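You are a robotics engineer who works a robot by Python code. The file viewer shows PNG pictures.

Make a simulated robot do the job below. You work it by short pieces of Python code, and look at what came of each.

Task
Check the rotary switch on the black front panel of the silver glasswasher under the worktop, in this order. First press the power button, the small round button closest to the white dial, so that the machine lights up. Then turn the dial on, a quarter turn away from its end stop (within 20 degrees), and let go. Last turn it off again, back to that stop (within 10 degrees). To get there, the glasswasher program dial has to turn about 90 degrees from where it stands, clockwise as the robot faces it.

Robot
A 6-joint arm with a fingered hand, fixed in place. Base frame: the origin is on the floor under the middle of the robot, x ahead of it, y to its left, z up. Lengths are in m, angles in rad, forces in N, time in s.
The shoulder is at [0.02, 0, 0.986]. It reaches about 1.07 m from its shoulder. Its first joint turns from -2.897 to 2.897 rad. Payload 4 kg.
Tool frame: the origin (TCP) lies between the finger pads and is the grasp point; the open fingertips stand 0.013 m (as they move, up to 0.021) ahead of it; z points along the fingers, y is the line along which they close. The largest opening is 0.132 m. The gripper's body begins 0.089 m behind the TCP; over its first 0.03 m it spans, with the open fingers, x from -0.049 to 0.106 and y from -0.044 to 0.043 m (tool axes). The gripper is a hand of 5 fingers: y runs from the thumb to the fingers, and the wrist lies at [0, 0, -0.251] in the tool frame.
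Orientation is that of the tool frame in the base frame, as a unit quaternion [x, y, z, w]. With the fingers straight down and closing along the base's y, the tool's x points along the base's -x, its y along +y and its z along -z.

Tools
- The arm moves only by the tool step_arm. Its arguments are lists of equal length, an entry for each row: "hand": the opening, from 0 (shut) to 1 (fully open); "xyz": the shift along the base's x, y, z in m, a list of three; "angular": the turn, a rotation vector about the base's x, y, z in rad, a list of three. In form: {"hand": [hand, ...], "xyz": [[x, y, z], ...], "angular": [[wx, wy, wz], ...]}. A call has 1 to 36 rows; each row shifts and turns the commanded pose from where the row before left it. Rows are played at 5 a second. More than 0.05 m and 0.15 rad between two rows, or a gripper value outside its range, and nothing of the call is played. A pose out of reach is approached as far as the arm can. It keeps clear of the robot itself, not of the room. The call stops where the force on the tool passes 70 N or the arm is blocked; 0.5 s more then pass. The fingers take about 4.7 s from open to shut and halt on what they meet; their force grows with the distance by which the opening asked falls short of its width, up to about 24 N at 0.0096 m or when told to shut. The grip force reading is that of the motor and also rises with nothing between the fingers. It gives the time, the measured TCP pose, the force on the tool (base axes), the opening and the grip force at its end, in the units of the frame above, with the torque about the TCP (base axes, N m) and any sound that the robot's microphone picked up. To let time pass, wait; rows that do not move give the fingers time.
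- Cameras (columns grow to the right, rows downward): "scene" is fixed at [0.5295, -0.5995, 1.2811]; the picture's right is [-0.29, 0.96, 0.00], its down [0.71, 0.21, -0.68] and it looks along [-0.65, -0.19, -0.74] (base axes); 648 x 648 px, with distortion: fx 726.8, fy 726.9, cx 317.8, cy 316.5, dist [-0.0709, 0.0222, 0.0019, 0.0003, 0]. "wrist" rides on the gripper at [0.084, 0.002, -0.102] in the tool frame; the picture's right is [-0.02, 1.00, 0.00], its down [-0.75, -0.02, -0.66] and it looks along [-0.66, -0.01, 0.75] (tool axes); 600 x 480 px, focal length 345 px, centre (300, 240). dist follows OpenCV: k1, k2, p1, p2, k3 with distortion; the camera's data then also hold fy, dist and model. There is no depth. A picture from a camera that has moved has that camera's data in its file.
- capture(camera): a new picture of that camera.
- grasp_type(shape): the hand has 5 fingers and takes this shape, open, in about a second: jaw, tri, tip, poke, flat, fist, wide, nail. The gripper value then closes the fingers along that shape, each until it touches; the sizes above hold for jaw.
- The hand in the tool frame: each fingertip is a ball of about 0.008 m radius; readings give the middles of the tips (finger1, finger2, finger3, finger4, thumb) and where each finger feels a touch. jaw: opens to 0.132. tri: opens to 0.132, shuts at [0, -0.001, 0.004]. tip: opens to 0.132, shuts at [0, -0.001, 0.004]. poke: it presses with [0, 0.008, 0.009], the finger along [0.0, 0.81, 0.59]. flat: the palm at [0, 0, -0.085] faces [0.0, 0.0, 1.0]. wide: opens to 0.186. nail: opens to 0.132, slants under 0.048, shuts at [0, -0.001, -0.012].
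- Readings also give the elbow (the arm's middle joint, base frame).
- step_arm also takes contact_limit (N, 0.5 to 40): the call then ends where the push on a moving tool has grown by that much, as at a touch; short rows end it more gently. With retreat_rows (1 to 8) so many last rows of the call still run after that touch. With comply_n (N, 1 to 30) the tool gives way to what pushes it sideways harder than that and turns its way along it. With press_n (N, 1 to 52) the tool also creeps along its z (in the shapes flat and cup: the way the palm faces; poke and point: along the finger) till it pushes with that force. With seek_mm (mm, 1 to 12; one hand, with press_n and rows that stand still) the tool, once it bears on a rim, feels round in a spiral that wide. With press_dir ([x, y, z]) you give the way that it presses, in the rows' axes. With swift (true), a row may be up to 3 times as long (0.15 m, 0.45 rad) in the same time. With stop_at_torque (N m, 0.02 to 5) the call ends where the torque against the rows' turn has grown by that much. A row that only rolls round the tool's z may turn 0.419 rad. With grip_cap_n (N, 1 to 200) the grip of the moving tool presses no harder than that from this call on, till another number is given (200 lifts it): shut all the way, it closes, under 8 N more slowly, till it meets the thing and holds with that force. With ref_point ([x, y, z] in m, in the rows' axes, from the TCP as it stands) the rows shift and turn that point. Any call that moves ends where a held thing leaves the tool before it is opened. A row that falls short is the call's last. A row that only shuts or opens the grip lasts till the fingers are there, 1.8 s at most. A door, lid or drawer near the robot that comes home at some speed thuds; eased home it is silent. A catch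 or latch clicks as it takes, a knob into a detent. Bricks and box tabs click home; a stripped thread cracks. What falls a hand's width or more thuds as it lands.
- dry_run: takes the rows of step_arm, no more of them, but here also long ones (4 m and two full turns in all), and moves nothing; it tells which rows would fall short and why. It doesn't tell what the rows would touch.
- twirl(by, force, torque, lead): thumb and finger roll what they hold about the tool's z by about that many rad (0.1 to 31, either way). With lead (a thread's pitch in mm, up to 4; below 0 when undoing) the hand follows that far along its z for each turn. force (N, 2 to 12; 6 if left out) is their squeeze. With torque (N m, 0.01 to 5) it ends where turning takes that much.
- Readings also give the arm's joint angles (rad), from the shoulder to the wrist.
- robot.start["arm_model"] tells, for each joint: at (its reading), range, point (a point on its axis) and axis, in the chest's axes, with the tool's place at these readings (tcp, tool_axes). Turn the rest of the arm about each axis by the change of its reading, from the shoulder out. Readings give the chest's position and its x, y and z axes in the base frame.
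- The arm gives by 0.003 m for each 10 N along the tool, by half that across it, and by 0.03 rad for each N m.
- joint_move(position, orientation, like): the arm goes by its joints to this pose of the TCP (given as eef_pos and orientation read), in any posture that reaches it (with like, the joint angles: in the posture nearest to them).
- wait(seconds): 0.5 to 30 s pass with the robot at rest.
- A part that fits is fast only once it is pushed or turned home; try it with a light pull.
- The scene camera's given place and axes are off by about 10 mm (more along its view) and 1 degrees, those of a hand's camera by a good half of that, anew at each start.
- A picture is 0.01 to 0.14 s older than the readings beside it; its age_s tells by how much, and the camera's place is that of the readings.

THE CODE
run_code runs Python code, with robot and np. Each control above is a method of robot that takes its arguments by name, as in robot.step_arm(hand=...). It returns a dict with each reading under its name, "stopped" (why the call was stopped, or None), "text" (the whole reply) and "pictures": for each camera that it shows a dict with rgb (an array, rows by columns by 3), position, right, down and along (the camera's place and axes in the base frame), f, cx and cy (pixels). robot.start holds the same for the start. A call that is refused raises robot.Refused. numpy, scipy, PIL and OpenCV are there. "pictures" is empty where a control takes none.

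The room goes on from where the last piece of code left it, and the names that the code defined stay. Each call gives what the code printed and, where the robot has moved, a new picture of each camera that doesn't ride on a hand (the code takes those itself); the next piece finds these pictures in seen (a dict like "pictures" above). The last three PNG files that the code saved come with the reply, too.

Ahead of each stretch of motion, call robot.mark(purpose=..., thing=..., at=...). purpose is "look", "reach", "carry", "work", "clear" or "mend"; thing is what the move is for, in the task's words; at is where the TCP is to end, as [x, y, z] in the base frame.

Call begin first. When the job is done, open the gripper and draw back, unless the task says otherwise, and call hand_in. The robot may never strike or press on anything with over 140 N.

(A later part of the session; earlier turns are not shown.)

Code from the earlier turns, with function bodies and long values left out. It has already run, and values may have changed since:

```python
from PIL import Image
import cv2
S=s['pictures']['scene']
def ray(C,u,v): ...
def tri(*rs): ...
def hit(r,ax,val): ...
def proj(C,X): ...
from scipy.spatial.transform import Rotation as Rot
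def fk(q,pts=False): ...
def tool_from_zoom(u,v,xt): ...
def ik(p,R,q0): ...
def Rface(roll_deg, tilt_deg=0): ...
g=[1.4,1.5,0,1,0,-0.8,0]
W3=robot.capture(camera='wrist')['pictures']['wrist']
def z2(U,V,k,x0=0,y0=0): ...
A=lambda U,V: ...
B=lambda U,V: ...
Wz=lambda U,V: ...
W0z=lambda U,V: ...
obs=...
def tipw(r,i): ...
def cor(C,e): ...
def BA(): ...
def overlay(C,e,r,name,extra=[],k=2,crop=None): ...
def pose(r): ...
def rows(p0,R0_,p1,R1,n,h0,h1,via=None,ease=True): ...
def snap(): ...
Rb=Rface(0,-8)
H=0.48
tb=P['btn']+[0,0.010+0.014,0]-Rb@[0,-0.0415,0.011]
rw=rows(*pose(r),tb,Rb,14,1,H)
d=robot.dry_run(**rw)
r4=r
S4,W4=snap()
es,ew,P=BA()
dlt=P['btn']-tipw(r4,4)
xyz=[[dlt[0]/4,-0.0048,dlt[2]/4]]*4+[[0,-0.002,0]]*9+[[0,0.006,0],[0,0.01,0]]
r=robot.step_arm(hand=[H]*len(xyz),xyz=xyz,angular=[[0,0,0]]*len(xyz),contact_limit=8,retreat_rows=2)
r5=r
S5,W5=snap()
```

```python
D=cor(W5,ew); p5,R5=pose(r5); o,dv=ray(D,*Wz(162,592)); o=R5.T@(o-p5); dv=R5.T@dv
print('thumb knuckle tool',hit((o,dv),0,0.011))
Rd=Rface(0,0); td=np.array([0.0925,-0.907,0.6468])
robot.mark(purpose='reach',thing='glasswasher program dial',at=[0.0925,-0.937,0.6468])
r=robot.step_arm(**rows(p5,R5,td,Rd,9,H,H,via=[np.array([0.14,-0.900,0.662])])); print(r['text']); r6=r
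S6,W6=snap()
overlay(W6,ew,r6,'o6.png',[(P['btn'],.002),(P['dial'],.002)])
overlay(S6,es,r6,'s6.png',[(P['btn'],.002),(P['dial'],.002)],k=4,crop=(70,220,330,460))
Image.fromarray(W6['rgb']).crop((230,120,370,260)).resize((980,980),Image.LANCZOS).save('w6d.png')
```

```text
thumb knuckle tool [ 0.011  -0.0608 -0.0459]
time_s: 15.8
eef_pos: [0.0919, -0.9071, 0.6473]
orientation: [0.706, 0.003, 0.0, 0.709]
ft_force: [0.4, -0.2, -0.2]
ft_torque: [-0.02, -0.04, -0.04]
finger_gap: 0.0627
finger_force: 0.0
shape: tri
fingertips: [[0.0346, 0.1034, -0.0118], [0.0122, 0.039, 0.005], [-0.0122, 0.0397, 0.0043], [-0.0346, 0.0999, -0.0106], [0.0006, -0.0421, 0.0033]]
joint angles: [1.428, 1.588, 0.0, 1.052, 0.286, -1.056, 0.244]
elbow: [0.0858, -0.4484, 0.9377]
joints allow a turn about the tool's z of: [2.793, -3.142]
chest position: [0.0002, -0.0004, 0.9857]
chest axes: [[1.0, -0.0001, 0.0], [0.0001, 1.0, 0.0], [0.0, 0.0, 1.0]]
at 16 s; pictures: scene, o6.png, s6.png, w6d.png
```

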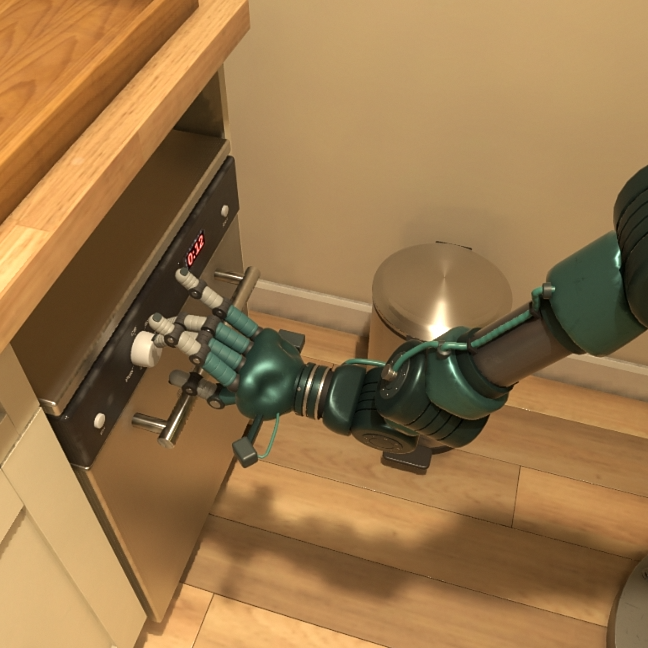

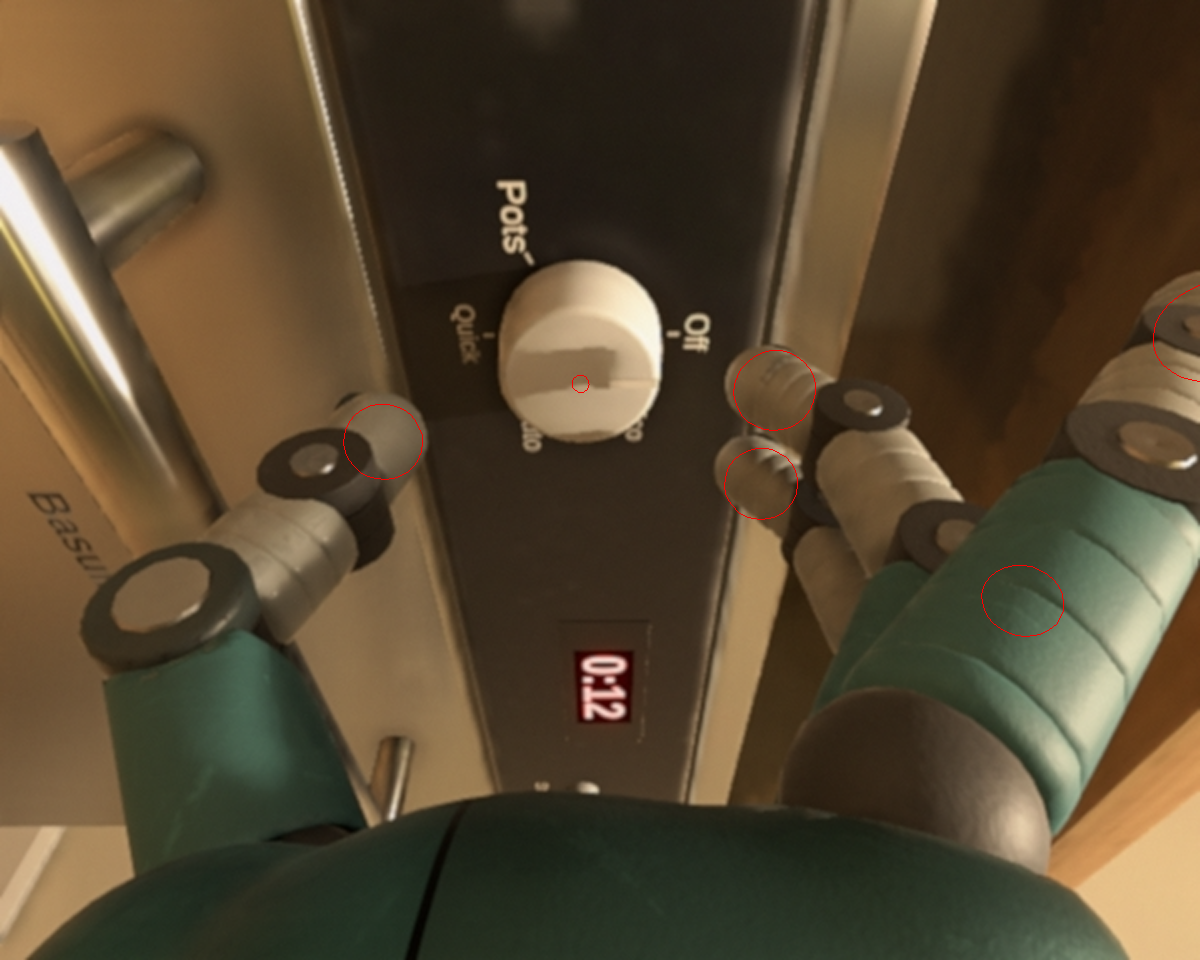

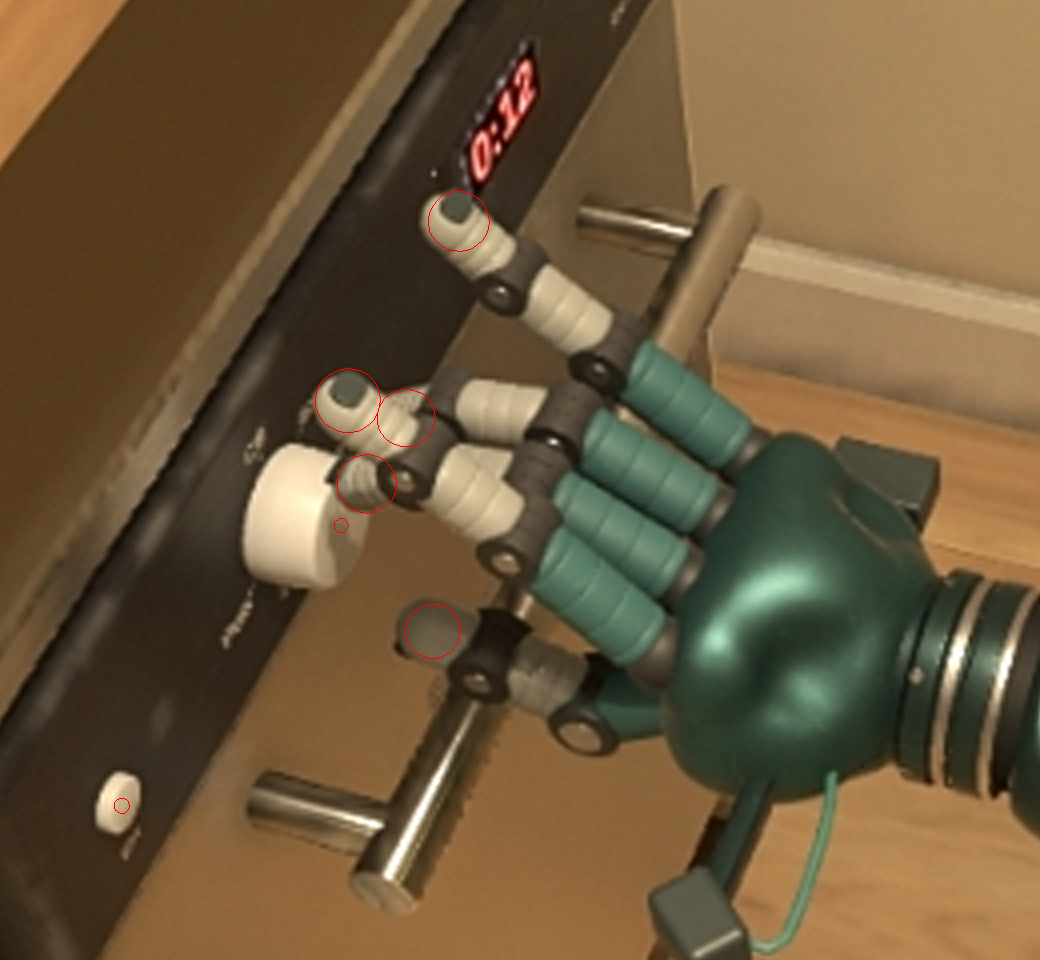

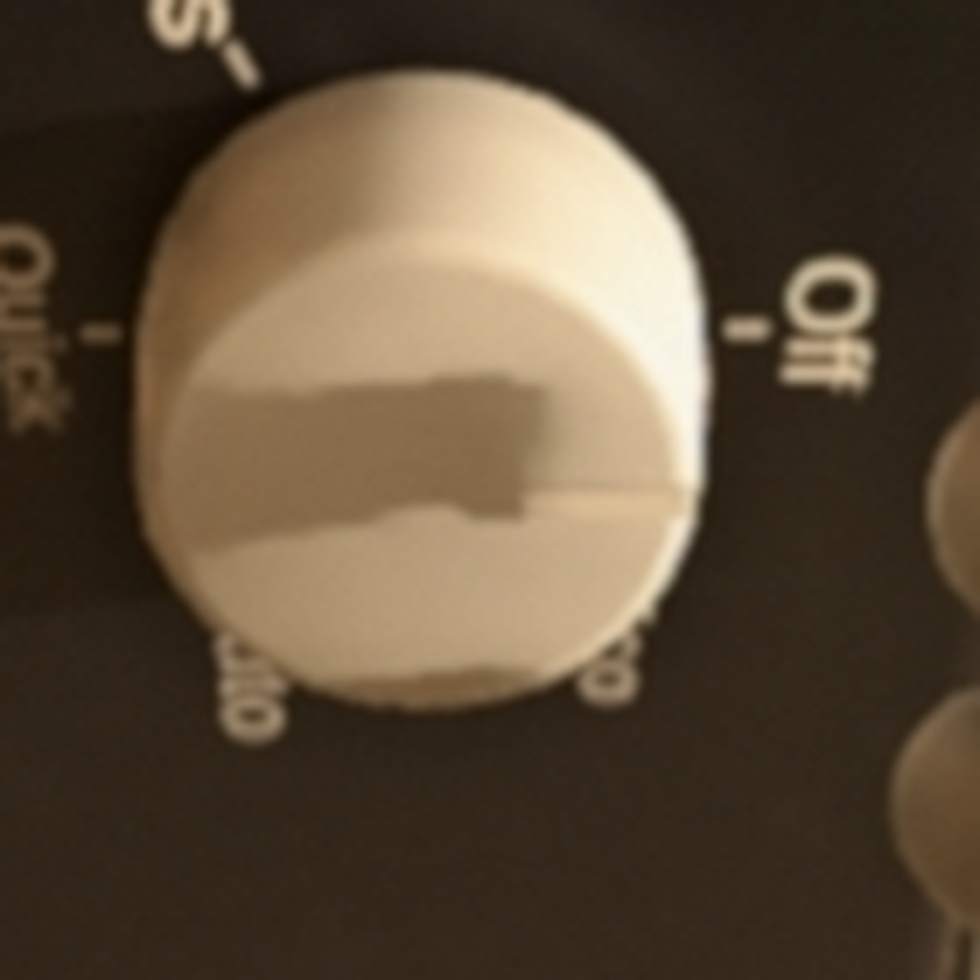

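```python
Z6=lambda U,V:z2(U,V,7,230,120); Z3=lambda U,V:z2(U,V,8,260,170)
obs['dial'].append(('w',W6,Z6(420,502),.7))
obs['off']=[('w',W6,Z6(747,328),.7),('w',W3,Z3(711,503),.7),('w',W4,Wz(539,595),1),('w',W5,Wz(543,611),1)]
obs['quick']=[('w',W6,Z6(100,333),.7),('w',W3,Z3(249,431),.7),('w',W4,Wz(403,611),1),('w',W5,Wz(403,628),1)]
obs['pots']=[('w',W6,Z6(243,66),.7),('w',W3,Z3(360,285),.7),('w',W4,Wz(427,568),1),('w',W5,Wz(427,585),1)]
obs['disp'].append(('w',W6,Wz(604,688),1))
es,ew,P=BA()
print('axis at panel',(P['off']+P['quick'])/2)
D=cor(W6,ew)
print('face',[hit(ray(D,*Z6(*uv)),1,P['dial'][1]) for uv in [(150,500),(690,500),(420,245),(420,708)]])
print('base',[hit(ray(D,*Z6(*uv)),1,P['off'][1]) for uv in [(135,350),(708,350),(420,68)]])
```

```text
cost 22.771149600106778 111 es [ 0.0021 -0.0008 -0.014  -0.0109 -0.0101 -0.006 ] ew [ 0.0048  0.0023 -0.0132  0.0009  0.0022 -0.0143]
btn [ 0.194  -0.9503  0.64  ] [0.0007 0.0013 0.0006]
dial [ 0.0924 -0.933   0.6463] [0.0008 0.001  0.0004]
btn2 [-0.1697 -0.9535  0.6401] [0.0026 0.0018 0.001 ]
hend [ 0.1513 -0.9082  0.5525] [0.001  0.0015 0.0015]
post [ 0.1315 -0.9585  0.552 ] [0.0012 0.0019 0.0015]
post2 [-0.1307 -0.96    0.5519] [0.0036 0.0026 0.0018]
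BL [ 0.228  -0.9587  0.593 ] [0.0009 0.0021 0.0014]
disp [-0.0721 -0.9553  0.6521] [0.0022 0.0016 0.0008]
doorb [ 0.227  -0.9645  0.0968] [0.0027 0.004  0.0084]
off [ 0.0937 -0.9545  0.6699] [0.001  0.0013 0.0004]
quick [ 0.0932 -0.9544  0.6219] [0.0011 0.0013 0.0005]
pots [ 0.1138 -0.9543  0.6339] [0.0009 0.0012 0.0004]
axis at panel [ 0.0934 -0.9545  0.6459]
face [array([ 0.0925, -0.933 ,  0.628 ]), array([ 0.0926, -0.933 ,  0.6645]), array([ 0.1114, -0.933 ,  0.6467]), array([ 0.0748, -0.933 ,  0.6458])]
base [array([ 0.0919, -0.9545,  0.6244]), array([ 0.0919, -0.9545,  0.6671]), array([ 0.1136, -0.9545,  0.6461])]
at 16 s; pictures: none, as the robot has not moved
```

```python
axis=np.array([0.0927,-0.937,0.6462]); tg=axis+[0,0,-0.0014]
robot.mark(purpose='reach',thing='glasswasher program dial',at=tg.tolist())
r=robot.step_arm(**rows(*pose(r6),tg,Rd,6,H,0.41,ease=False),contact_limit=6); print(r['stopped'],r['eef_pos'],r['ft_force'])
if not r['stopped']:
    r=robot.step_arm(hand=[0.33,0.25,0.17,0.17,0.17],xyz=[[0,0,0]]*5,angular=[[0,0,0]]*5,grip_cap_n=16)
print(r['text']); r7=r
S7,W7=snap()
overlay(W7,ew,r7,'o7.png',[(P['dial'],.002)])
Image.fromarray(S7['rgb']).crop((70,220,330,460)).resize((1040,960),Image.LANCZOS).save('s7.png')
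print([tipw(r,i) for i in (1,2,4)])
```

```text
None [0.0911, -0.9364, 0.646] [0.3, -0.4, -0.2]
time_s: 20.1
eef_pos: [0.0913, -0.9366, 0.6462]
orientation: [0.707, 0.0, 0.002, 0.707]
ft_force: [-0.3, -1.1, 1.7]
mean force: [-0.03, -0.37, 0.67]
ft_torque: [-0.03, 0.01, 0.02]
finger_gap: 0.0336
finger_force: 16.3
shape: tri
fingertips: [[0.035, 0.0843, 0.0004], [0.0119, 0.0229, 0.0058], [-0.0126, 0.0236, 0.0049], [-0.0353, 0.0793, 0.0031], [0.0003, -0.0258, 0.002]]
touch: [-, [0.0078, 0.0178, 0.0058], [-0.008, 0.0198, 0.0048], -, [0.0002, -0.0183, 0.0024]]
joint angles: [1.44, 1.646, 0.0, 0.88, 0.22, -0.944, 0.182]
elbow: [0.0789, -0.4485, 0.9107]
joints allow a turn about the tool's z of: [2.793, -3.142]
chest position: [0.0002, -0.0004, 0.9857]
chest axes: [[1.0, 0.0, 0.0], [0.0, 1.0, 0.0], [0.0, 0.0, 1.0]]
[array([ 0.1032, -0.9424,  0.6691]), array([ 0.0786, -0.9415,  0.6698]), array([ 0.0917, -0.9386,  0.6204])]
at 20 s; pictures: scene, o7.png, s7.png
```

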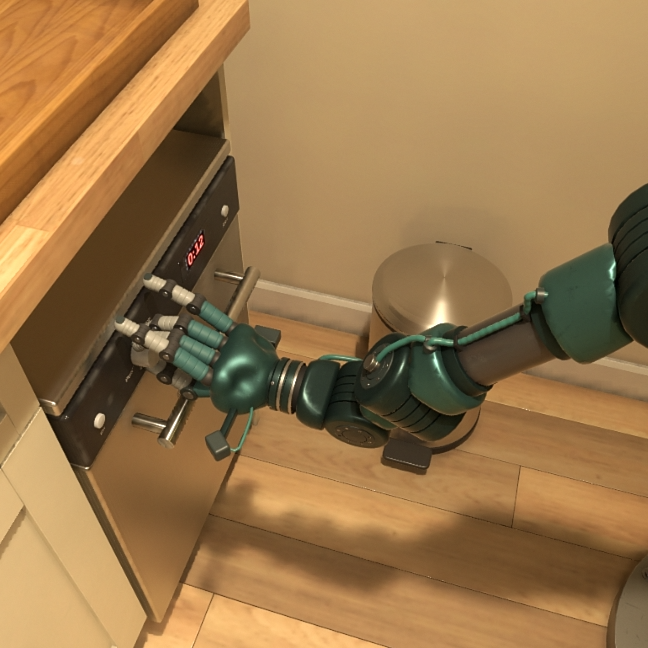

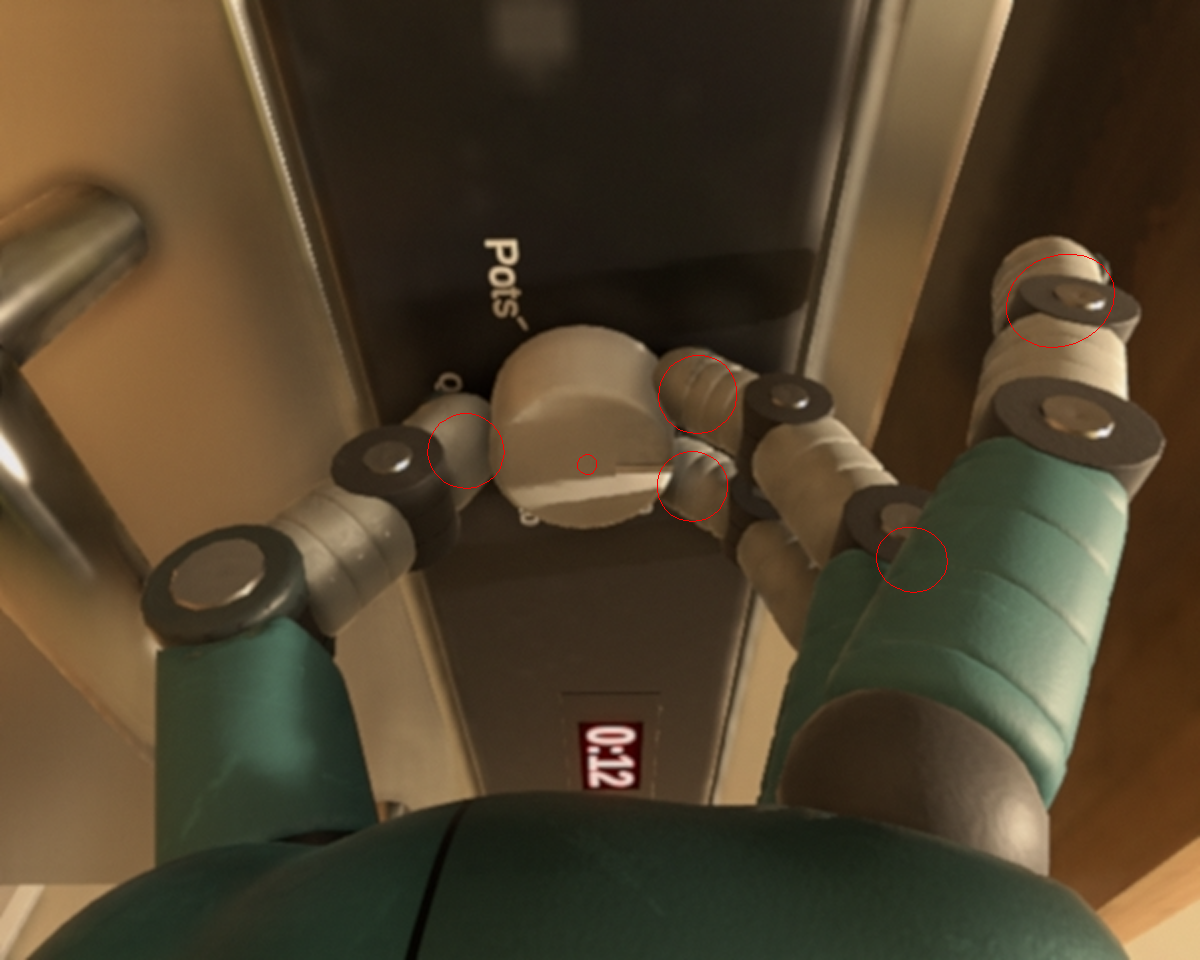

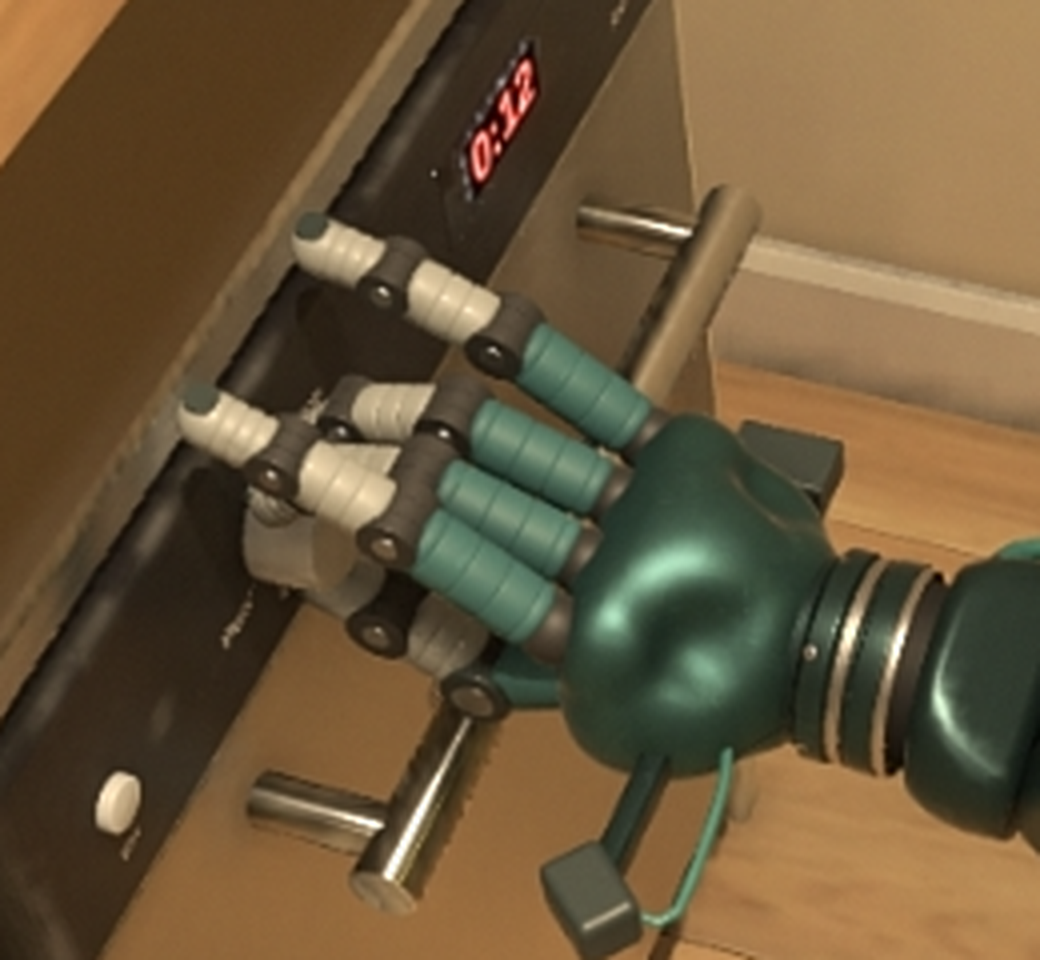

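```python
robot.mark(purpose='work',thing='glasswasher program dial',at=r7['eef_pos'])
wts=np.array([.5,1,1,1,1,1,1,1,1,1,1,.6]); ang=wts/wts.sum()*np.radians(91)
r=robot.step_arm(hand=[0.17]*12,xyz=[[0,0,0]]*12,angular=[[0,-a,0] for a in ang],stop_at_torque=0.7); print(r['text']); r8=r
print('turned',np.degrees(Rot.from_matrix(pose(r8)[1]@pose(r7)[1].T).as_rotvec()))
S8,W8=snap()
def rect(C,e,y,half=0.04,n=800):
    D=cor(C,e); gx=np.linspace(half,-half,n); X,Z=np.meshgrid(axis[0]+gx,axis[2]+gx)
    V=np.stack([X,np.full_like(X,y),Z],-1)-D['position']; q=V@np.array([D['right'],D['down'],D['along']]).T
    K=np.array([[C['f'],0,C['cx']],[0,C.get('fy',C['f']),C['cy']],[0,0,1]])
    uv=cv2.projectPoints(q.reshape(-1,3),np.zeros(3),np.zeros(3),K,np.array(C.get('dist',np.zeros(5)),float))[0].reshape(n,n,2).astype(np.float32)
    return cv2.remap(C['rgb'],uv[...,0],uv[...,1],cv2.INTER_CUBIC)
Image.fromarray(W8['rgb']).resize((1200,960),Image.LANCZOS).save('w8.png')
Image.fromarray(np.hstack([rect(W7,ew,-0.933,n=600),rect(W8,ew,-0.933,n=600)])).save('r8.png')
```

```text
time_s: 22.8
eef_pos: [0.0935, -0.9374, 0.6473]
orientation: [0.496, -0.502, 0.507, 0.495]
ft_force: [2.7, -1.2, 4.1]
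ft_torque: [-0.03, 0.01, -0.06]
finger_gap: 0.0336
finger_force: 16.4
shape: tri
fingertips: [[0.0354, 0.0806, 0.0033], [0.0119, 0.0229, 0.0058], [-0.0119, 0.0236, 0.0047], [-0.0355, 0.0775, 0.0027], [-0.0005, -0.0257, 0.0016]]
touch: [-, [0.0076, 0.019, 0.0058], [-0.0083, 0.0177, 0.0046], -, [-0.0001, -0.0184, 0.0031]]
joint angles: [1.44, 1.642, 0.0, 0.883, 0.213, -0.948, 1.761]
elbow: [0.0802, -0.4461, 0.9124]
joints allow a turn about the tool's z of: [1.222, -4.712]
chest position: [0.0002, -0.0003, 0.9857]
chest axes: [[1.0, 0.0, 0.0], [0.0, 1.0, -0.0001], [0.0, 0.0001, 1.0]]
heard: click
turned [  0.2183 -90.8684   0.3246]
at 23 s; pictures: scene, w8.png, r8.png
```

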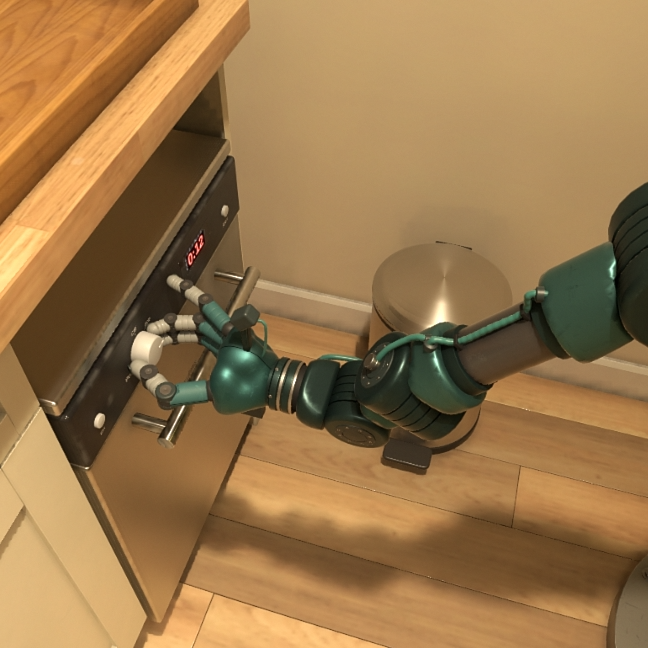

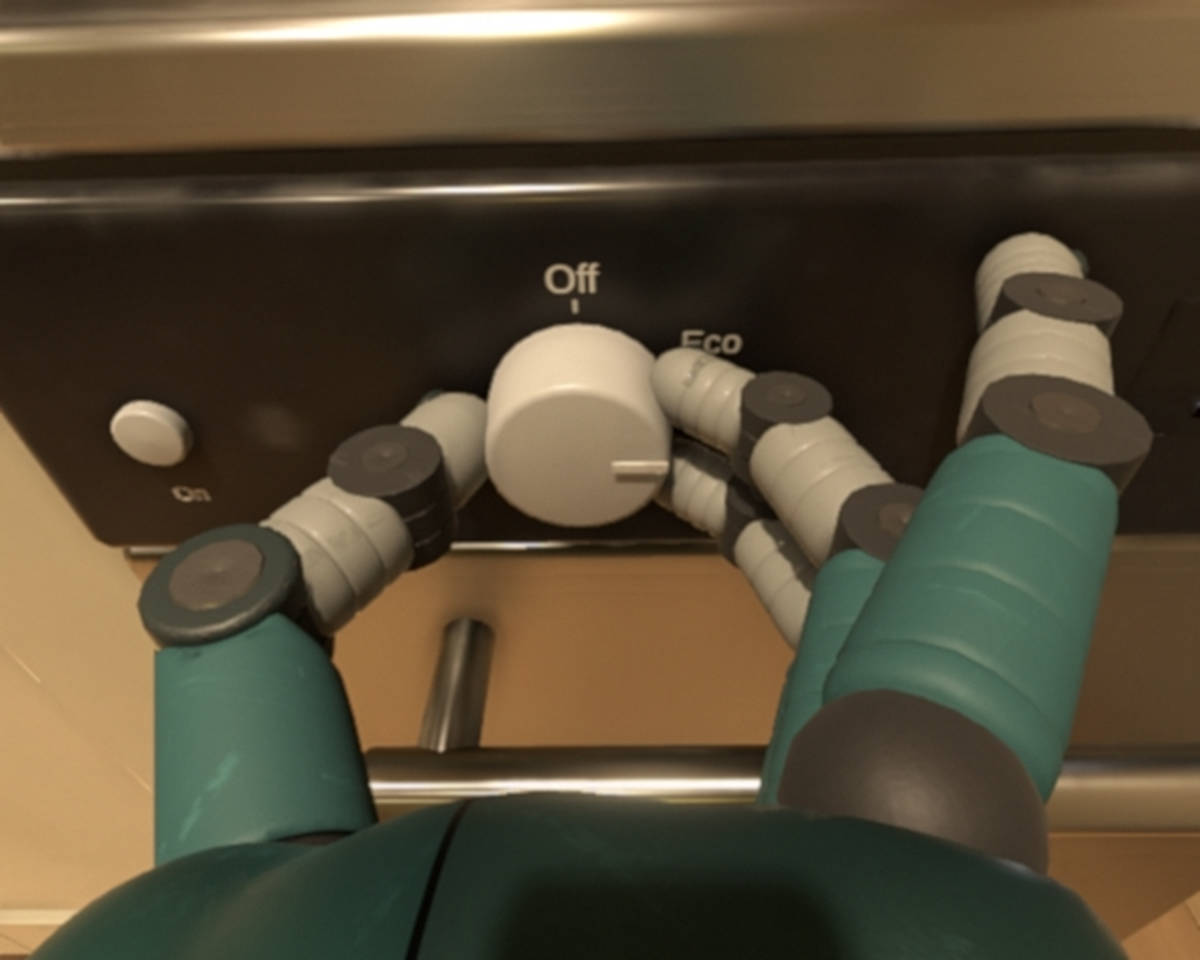

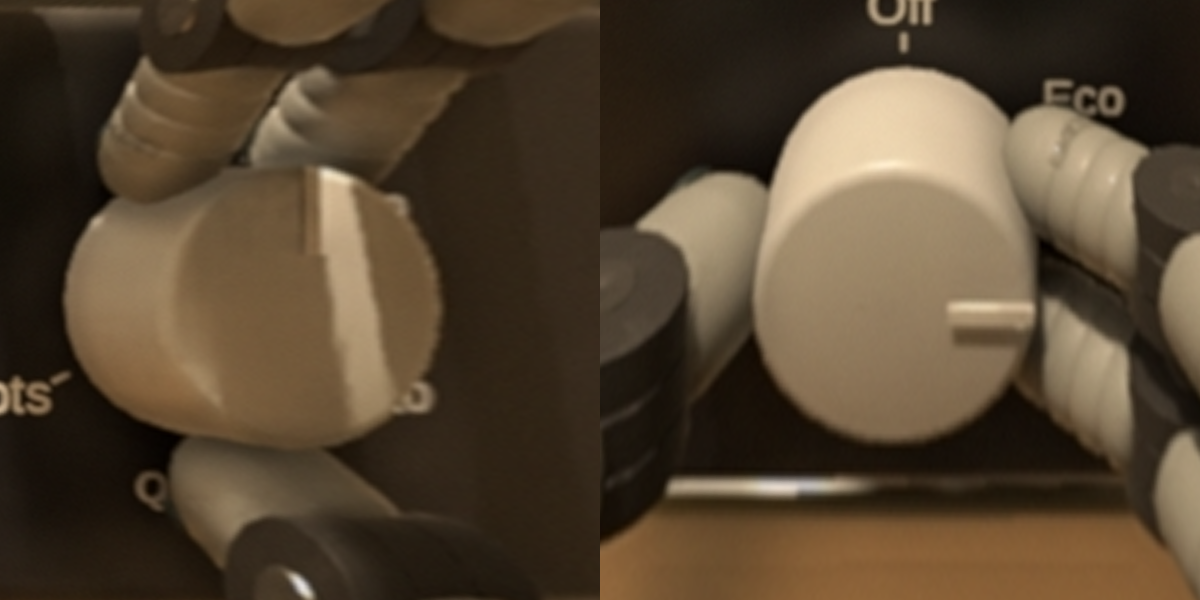

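```python
robot.mark(purpose='clear',thing='glasswasher program dial',at=r8['eef_pos'])
r=robot.step_arm(hand=[0.48]*8,xyz=[[0,0,0]]*8,angular=[[0,0,0]]*8); print(r['text']); r9=r
S9,W9=snap()
Image.fromarray(W9['rgb']).resize((1200,960),Image.LANCZOS).save('w9.png')
Image.fromarray(rect(W9,ew,-0.933,n=600)).save('r9.png')
```

```text
time_s: 26.2
eef_pos: [0.0935, -0.9374, 0.6474]
orientation: [0.496, -0.502, 0.507, 0.494]
ft_force: [-0.2, -0.3, -0.1]
mean force: [0.13, 0.04, 0.12]
ft_torque: [-0.03, 0.0, 0.01]
finger_gap: 0.0632
finger_force: 0.0
shape: tri
fingertips: [[0.0348, 0.1019, -0.0115], [0.0128, 0.0391, 0.0054], [-0.0114, 0.0394, 0.0059], [-0.0348, 0.1013, -0.0106], [-0.0004, -0.0417, 0.0036]]
joint angles: [1.44, 1.642, 0.0, 0.885, 0.211, -0.948, 1.761]
elbow: [0.0764, -0.4483, 0.9106]
joints allow a turn about the tool's z of: [1.222, -4.712]
chest position: [0.0002, -0.0004, 0.9857]
chest axes: [[1.0, 0.0, 0.0], [0.0, 1.0, 0.0], [0.0, 0.0, 1.0]]
at 26 s; pictures: scene, w9.png, r9.png
```

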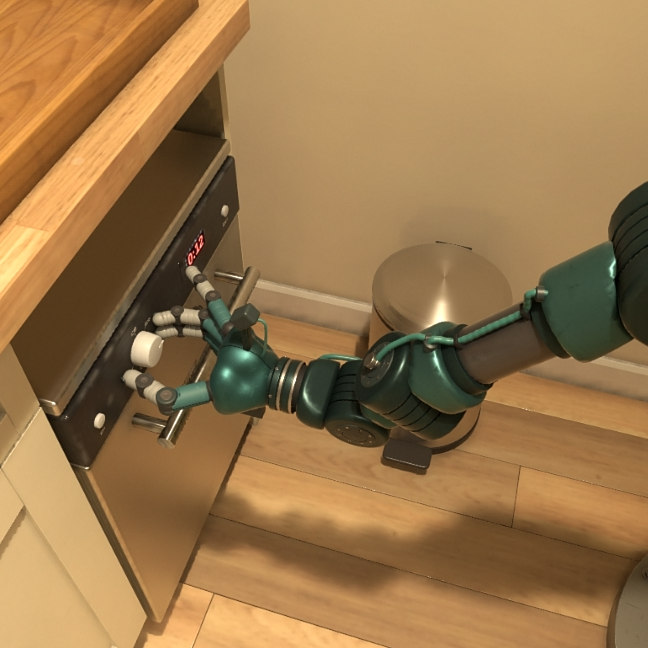

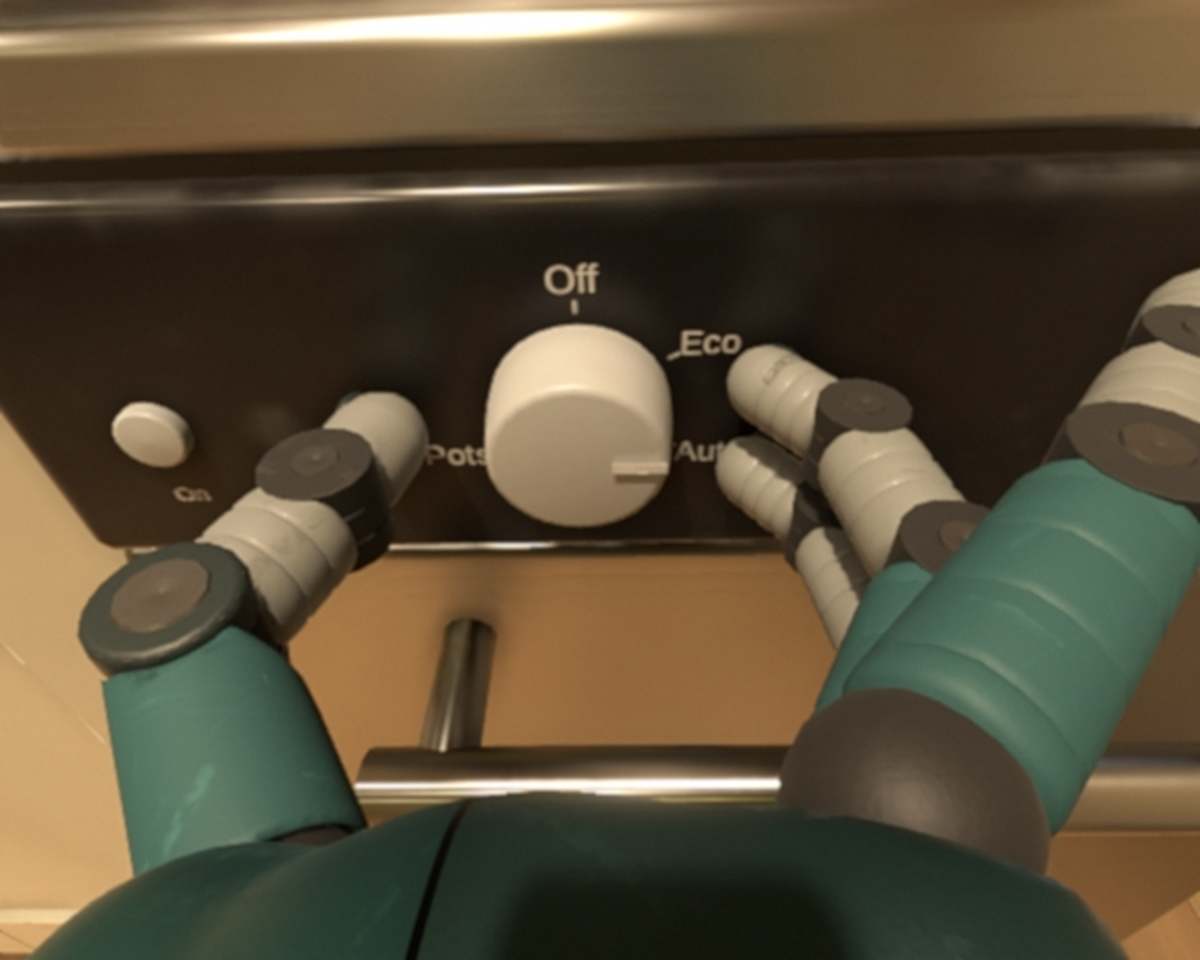

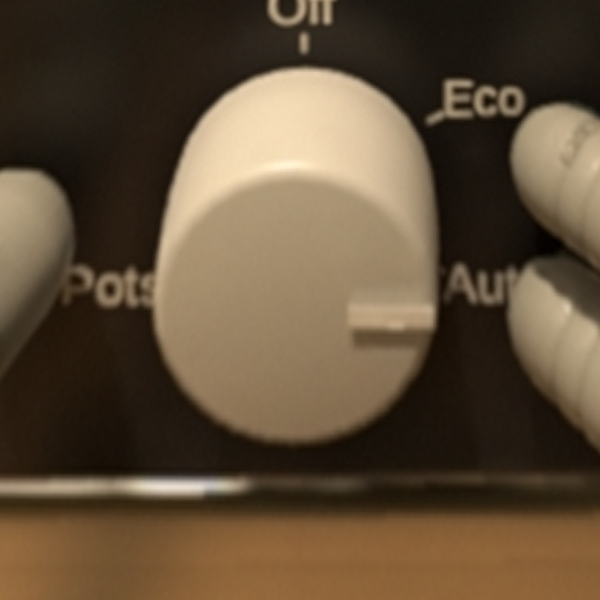

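```python
robot.mark(purpose='reach',thing='glasswasher program dial',at=r9['eef_pos'])
r=robot.step_arm(hand=[0.36,0.25,0.17,0.17,0.17],xyz=[[0,0,0]]*5,angular=[[0,0,0]]*5,grip_cap_n=16); print(r['text']); r10=r
assert r['finger_force']>10 and 0.03<r['finger_gap']<0.04
robot.mark(purpose='work',thing='glasswasher program dial',at=r['eef_pos'])
wts=np.array([.5,1,1,1,1,1,1,1,1,1,.9,.6,.3,.2]); ang=wts/wts.sum()*np.radians(91.5)
r=robot.step_arm(hand=[0.17]*14,xyz=[[0,0,0]]*14,angular=[[0,a,0] for a in ang],stop_at_torque=0.35); print(r['text']); r11=r
print('turned',np.degrees(Rot.from_matrix(pose(r11)[1]@pose(r10)[1].T).as_rotvec()))
S11,W11=snap()
Image.fromarray(W11['rgb']).resize((1200,960),Image.LANCZOS).save('w11.png')
Image.fromarray(np.hstack([rect(W7,ew,-0.933,n=600),rect(W11,ew,-0.933,n=600)])).save('r11.png')
```

```text
time_s: 29.4
eef_pos: [0.0936, -0.9377, 0.6473]
orientation: [0.496, -0.503, 0.507, 0.494]
ft_force: [1.0, -0.5, 0.1]
mean force: [0.07, -0.25, -0.11]
ft_torque: [-0.01, 0.01, -0.02]
finger_gap: 0.0324
finger_force: 16.2
shape: tri
fingertips: [[0.034, 0.0832, 0.0019], [0.0115, 0.0234, 0.0051], [-0.0119, 0.0228, 0.0055], [-0.0342, 0.0834, 0.0025], [-0.0003, -0.0265, 0.002]]
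touch: [-, [0.0089, 0.0177, 0.0051], [-0.0083, 0.0178, 0.005], -, [-0.0005, -0.0184, 0.003]]
joint angles: [1.44, 1.642, 0.0, 0.883, 0.215, -0.946, 1.763]
elbow: [0.0799, -0.4457, 0.9126]
joints allow a turn about the tool's z of: [1.222, -4.712]
chest position: [0.0002, -0.0004, 0.9857]
chest axes: [[1.0, 0.0, 0.0], [0.0, 1.0, 0.0], [0.0, 0.0, 1.0]]
time_s: 32.5
eef_pos: [0.0906, -0.9368, 0.6447]
orientation: [0.708, 0.003, -0.005, 0.706]
ft_force: [-0.3, 0.0, 3.1]
ft_torque: [-0.06, -0.01, 0.01]
finger_gap: 0.0315
finger_force: 16.1
shape: tri
fingertips: [[0.035, 0.0783, 0.004], [0.012, 0.0241, 0.0042], [-0.0119, 0.0228, 0.0055], [-0.0345, 0.079, 0.0026], [0.0001, -0.0251, 0.002]]
touch: [-, [0.0095, 0.019, 0.0044], [-0.0072, 0.0187, 0.0047], -, [0.0006, -0.0174, 0.003]]
joint angles: [1.436, 1.644, 0.0, 0.88, 0.234, -0.937, 0.18]
elbow: [0.0792, -0.4467, 0.9133]
joints allow a turn about the tool's z of: [2.793, -3.142]
chest position: [0.0002, -0.0003, 0.9857]
chest axes: [[1.0, 0.0, 0.0], [0.0, 1.0, -0.0001], [0.0, 0.0001, 1.0]]
heard: click, click
turned [ 0.0729 91.7946 -0.358 ]
at 32 s; pictures: scene, w11.png, r11.png
```

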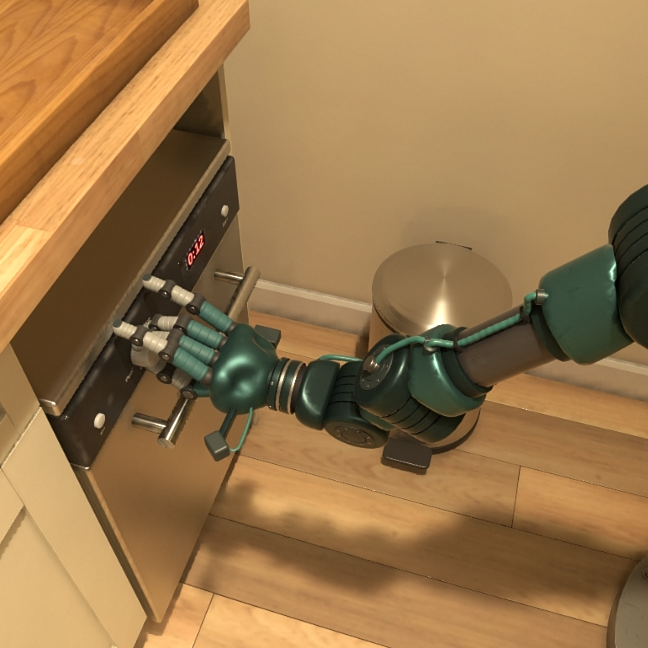

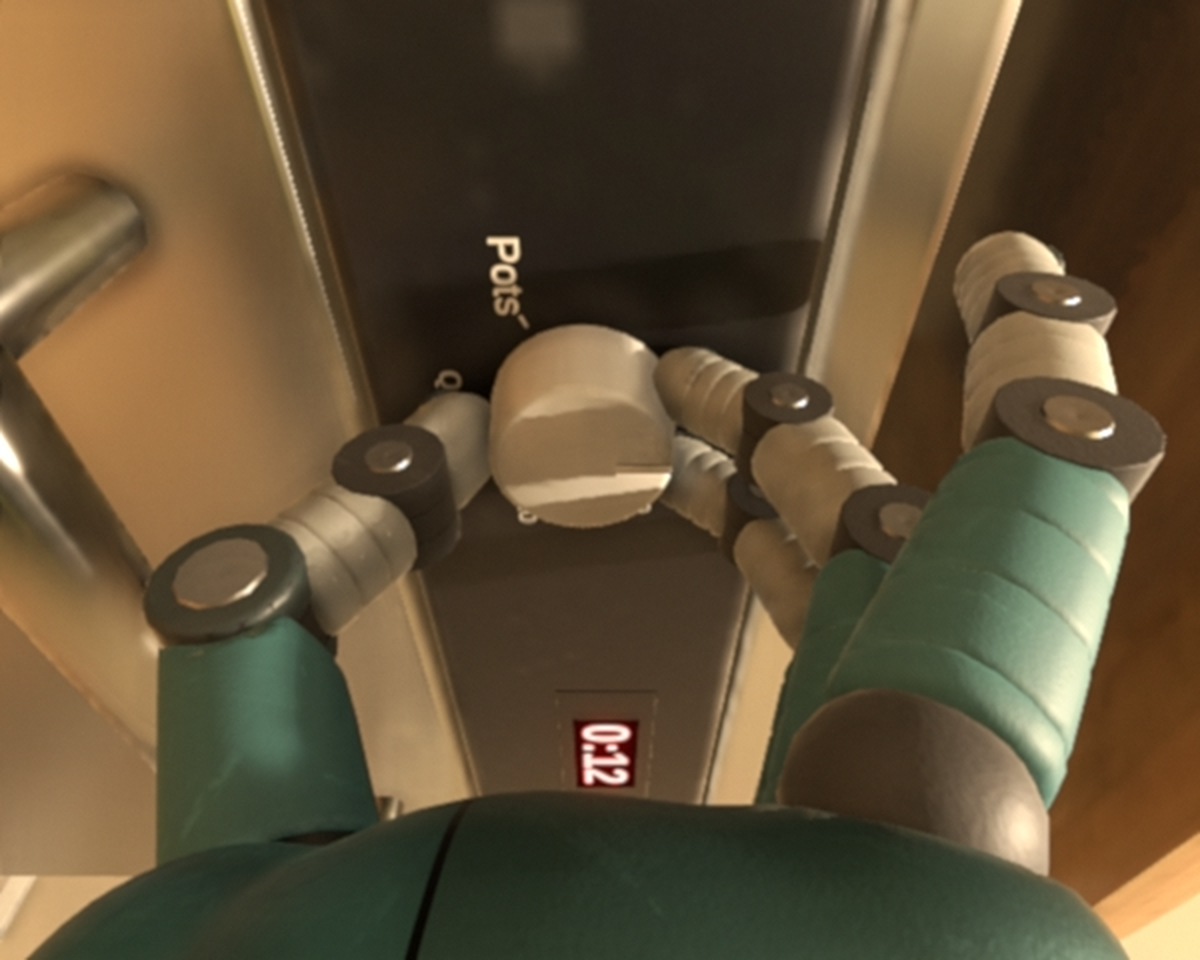

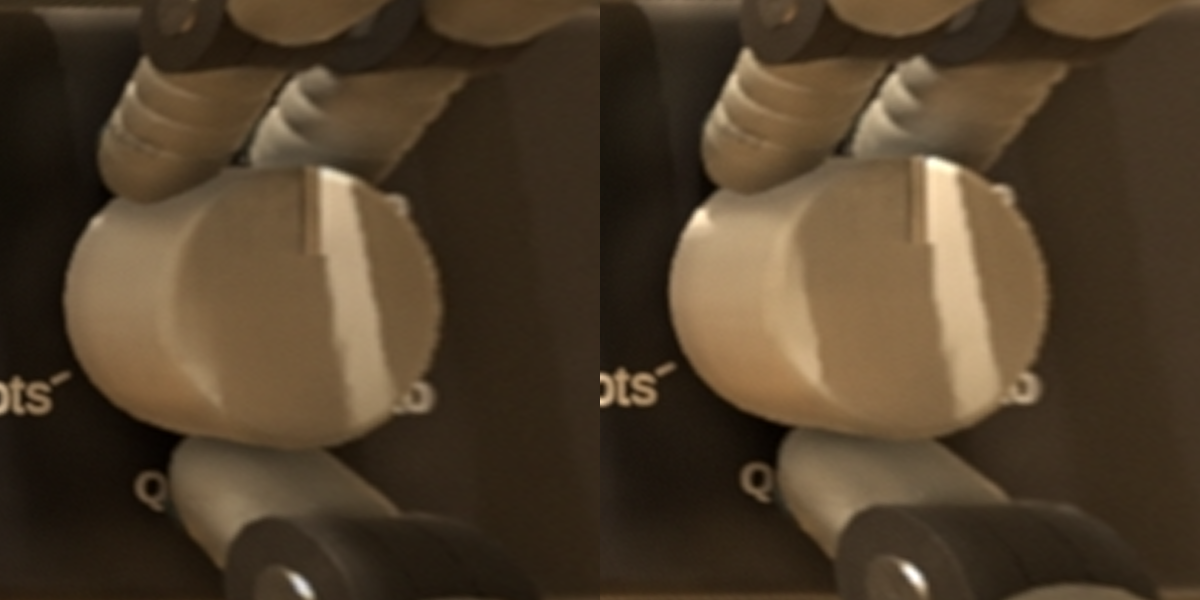

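```python
p11,R11=pose(r11); end=p11+[0,0.15,0.05]
rw=rows(p11,R11,end,Rface(0,12),12,0.45,0.45,via=[p11+[0,0.08,0.005]])
hand=[0.45]+[0.45]*5+[0.53,0.61,0.69,0.77,0.85,0.93,1.0]
rw=dict(hand=hand,xyz=[[0,0,0]]+rw['xyz'],angular=[[0,0,0]]+rw['angular'])
d=robot.dry_run(**rw); print(d['text']); assert 'every row is in reach' in d['text']
robot.mark(purpose='clear',thing='glasswasher program dial',at=end.tolist())
r=robot.step_arm(**rw); print(r['text'])
S12,W12=snap()
Image.fromarray(W12['rgb']).resize((1200,960),Image.LANCZOS).save('w12.png')
Image.fromarray(np.hstack([rect(W3,ew,-0.933,n=600),rect(W12,ew,-0.933,n=600)])).save('r12.png')
Image.fromarray(np.hstack([S['rgb'][180:480,60:280],S12['rgb'][180:480,60:280]])).resize((1320,900),Image.LANCZOS).save('s12.png')
```

```text
every row is in reach
fingertips at the last pose, as now bent (base frame): [[0.127, -0.807, 0.77], [0.105, -0.797, 0.717], [0.081, -0.796, 0.716], [0.057, -0.806, 0.771], [0.093, -0.783, 0.67]]
time_s: 36.8
eef_pos: [0.0919, -0.7853, 0.6957]
orientation: [0.778, 0.001, 0.003, 0.629]
ft_force: [0.0, -0.5, 0.1]
ft_torque: [0.01, -0.01, 0.0]
finger_gap: 0.0956
finger_force: 0.1
shape: tri
fingertips: [[0.0352, 0.1, -0.01], [0.0123, 0.0585, 0.0058], [-0.0119, 0.0598, 0.0055], [-0.0354, 0.102, -0.0121], [-0.0003, -0.0583, 0.0033]]
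joint angles: [1.367, 1.265, 0.0, 1.707, 0.487, -1.141, 0.494]
elbow: [0.1078, -0.4373, 1.083]
joints allow a turn about the tool's z of: [2.443, -3.491]
chest position: [0.0002, -0.0004, 0.9857]
chest axes: [[1.0, 0.0, 0.0], [0.0, 1.0, 0.0], [0.0, 0.0, 1.0]]
at 37 s; pictures: scene, w12.png, r12.png, s12.png
```

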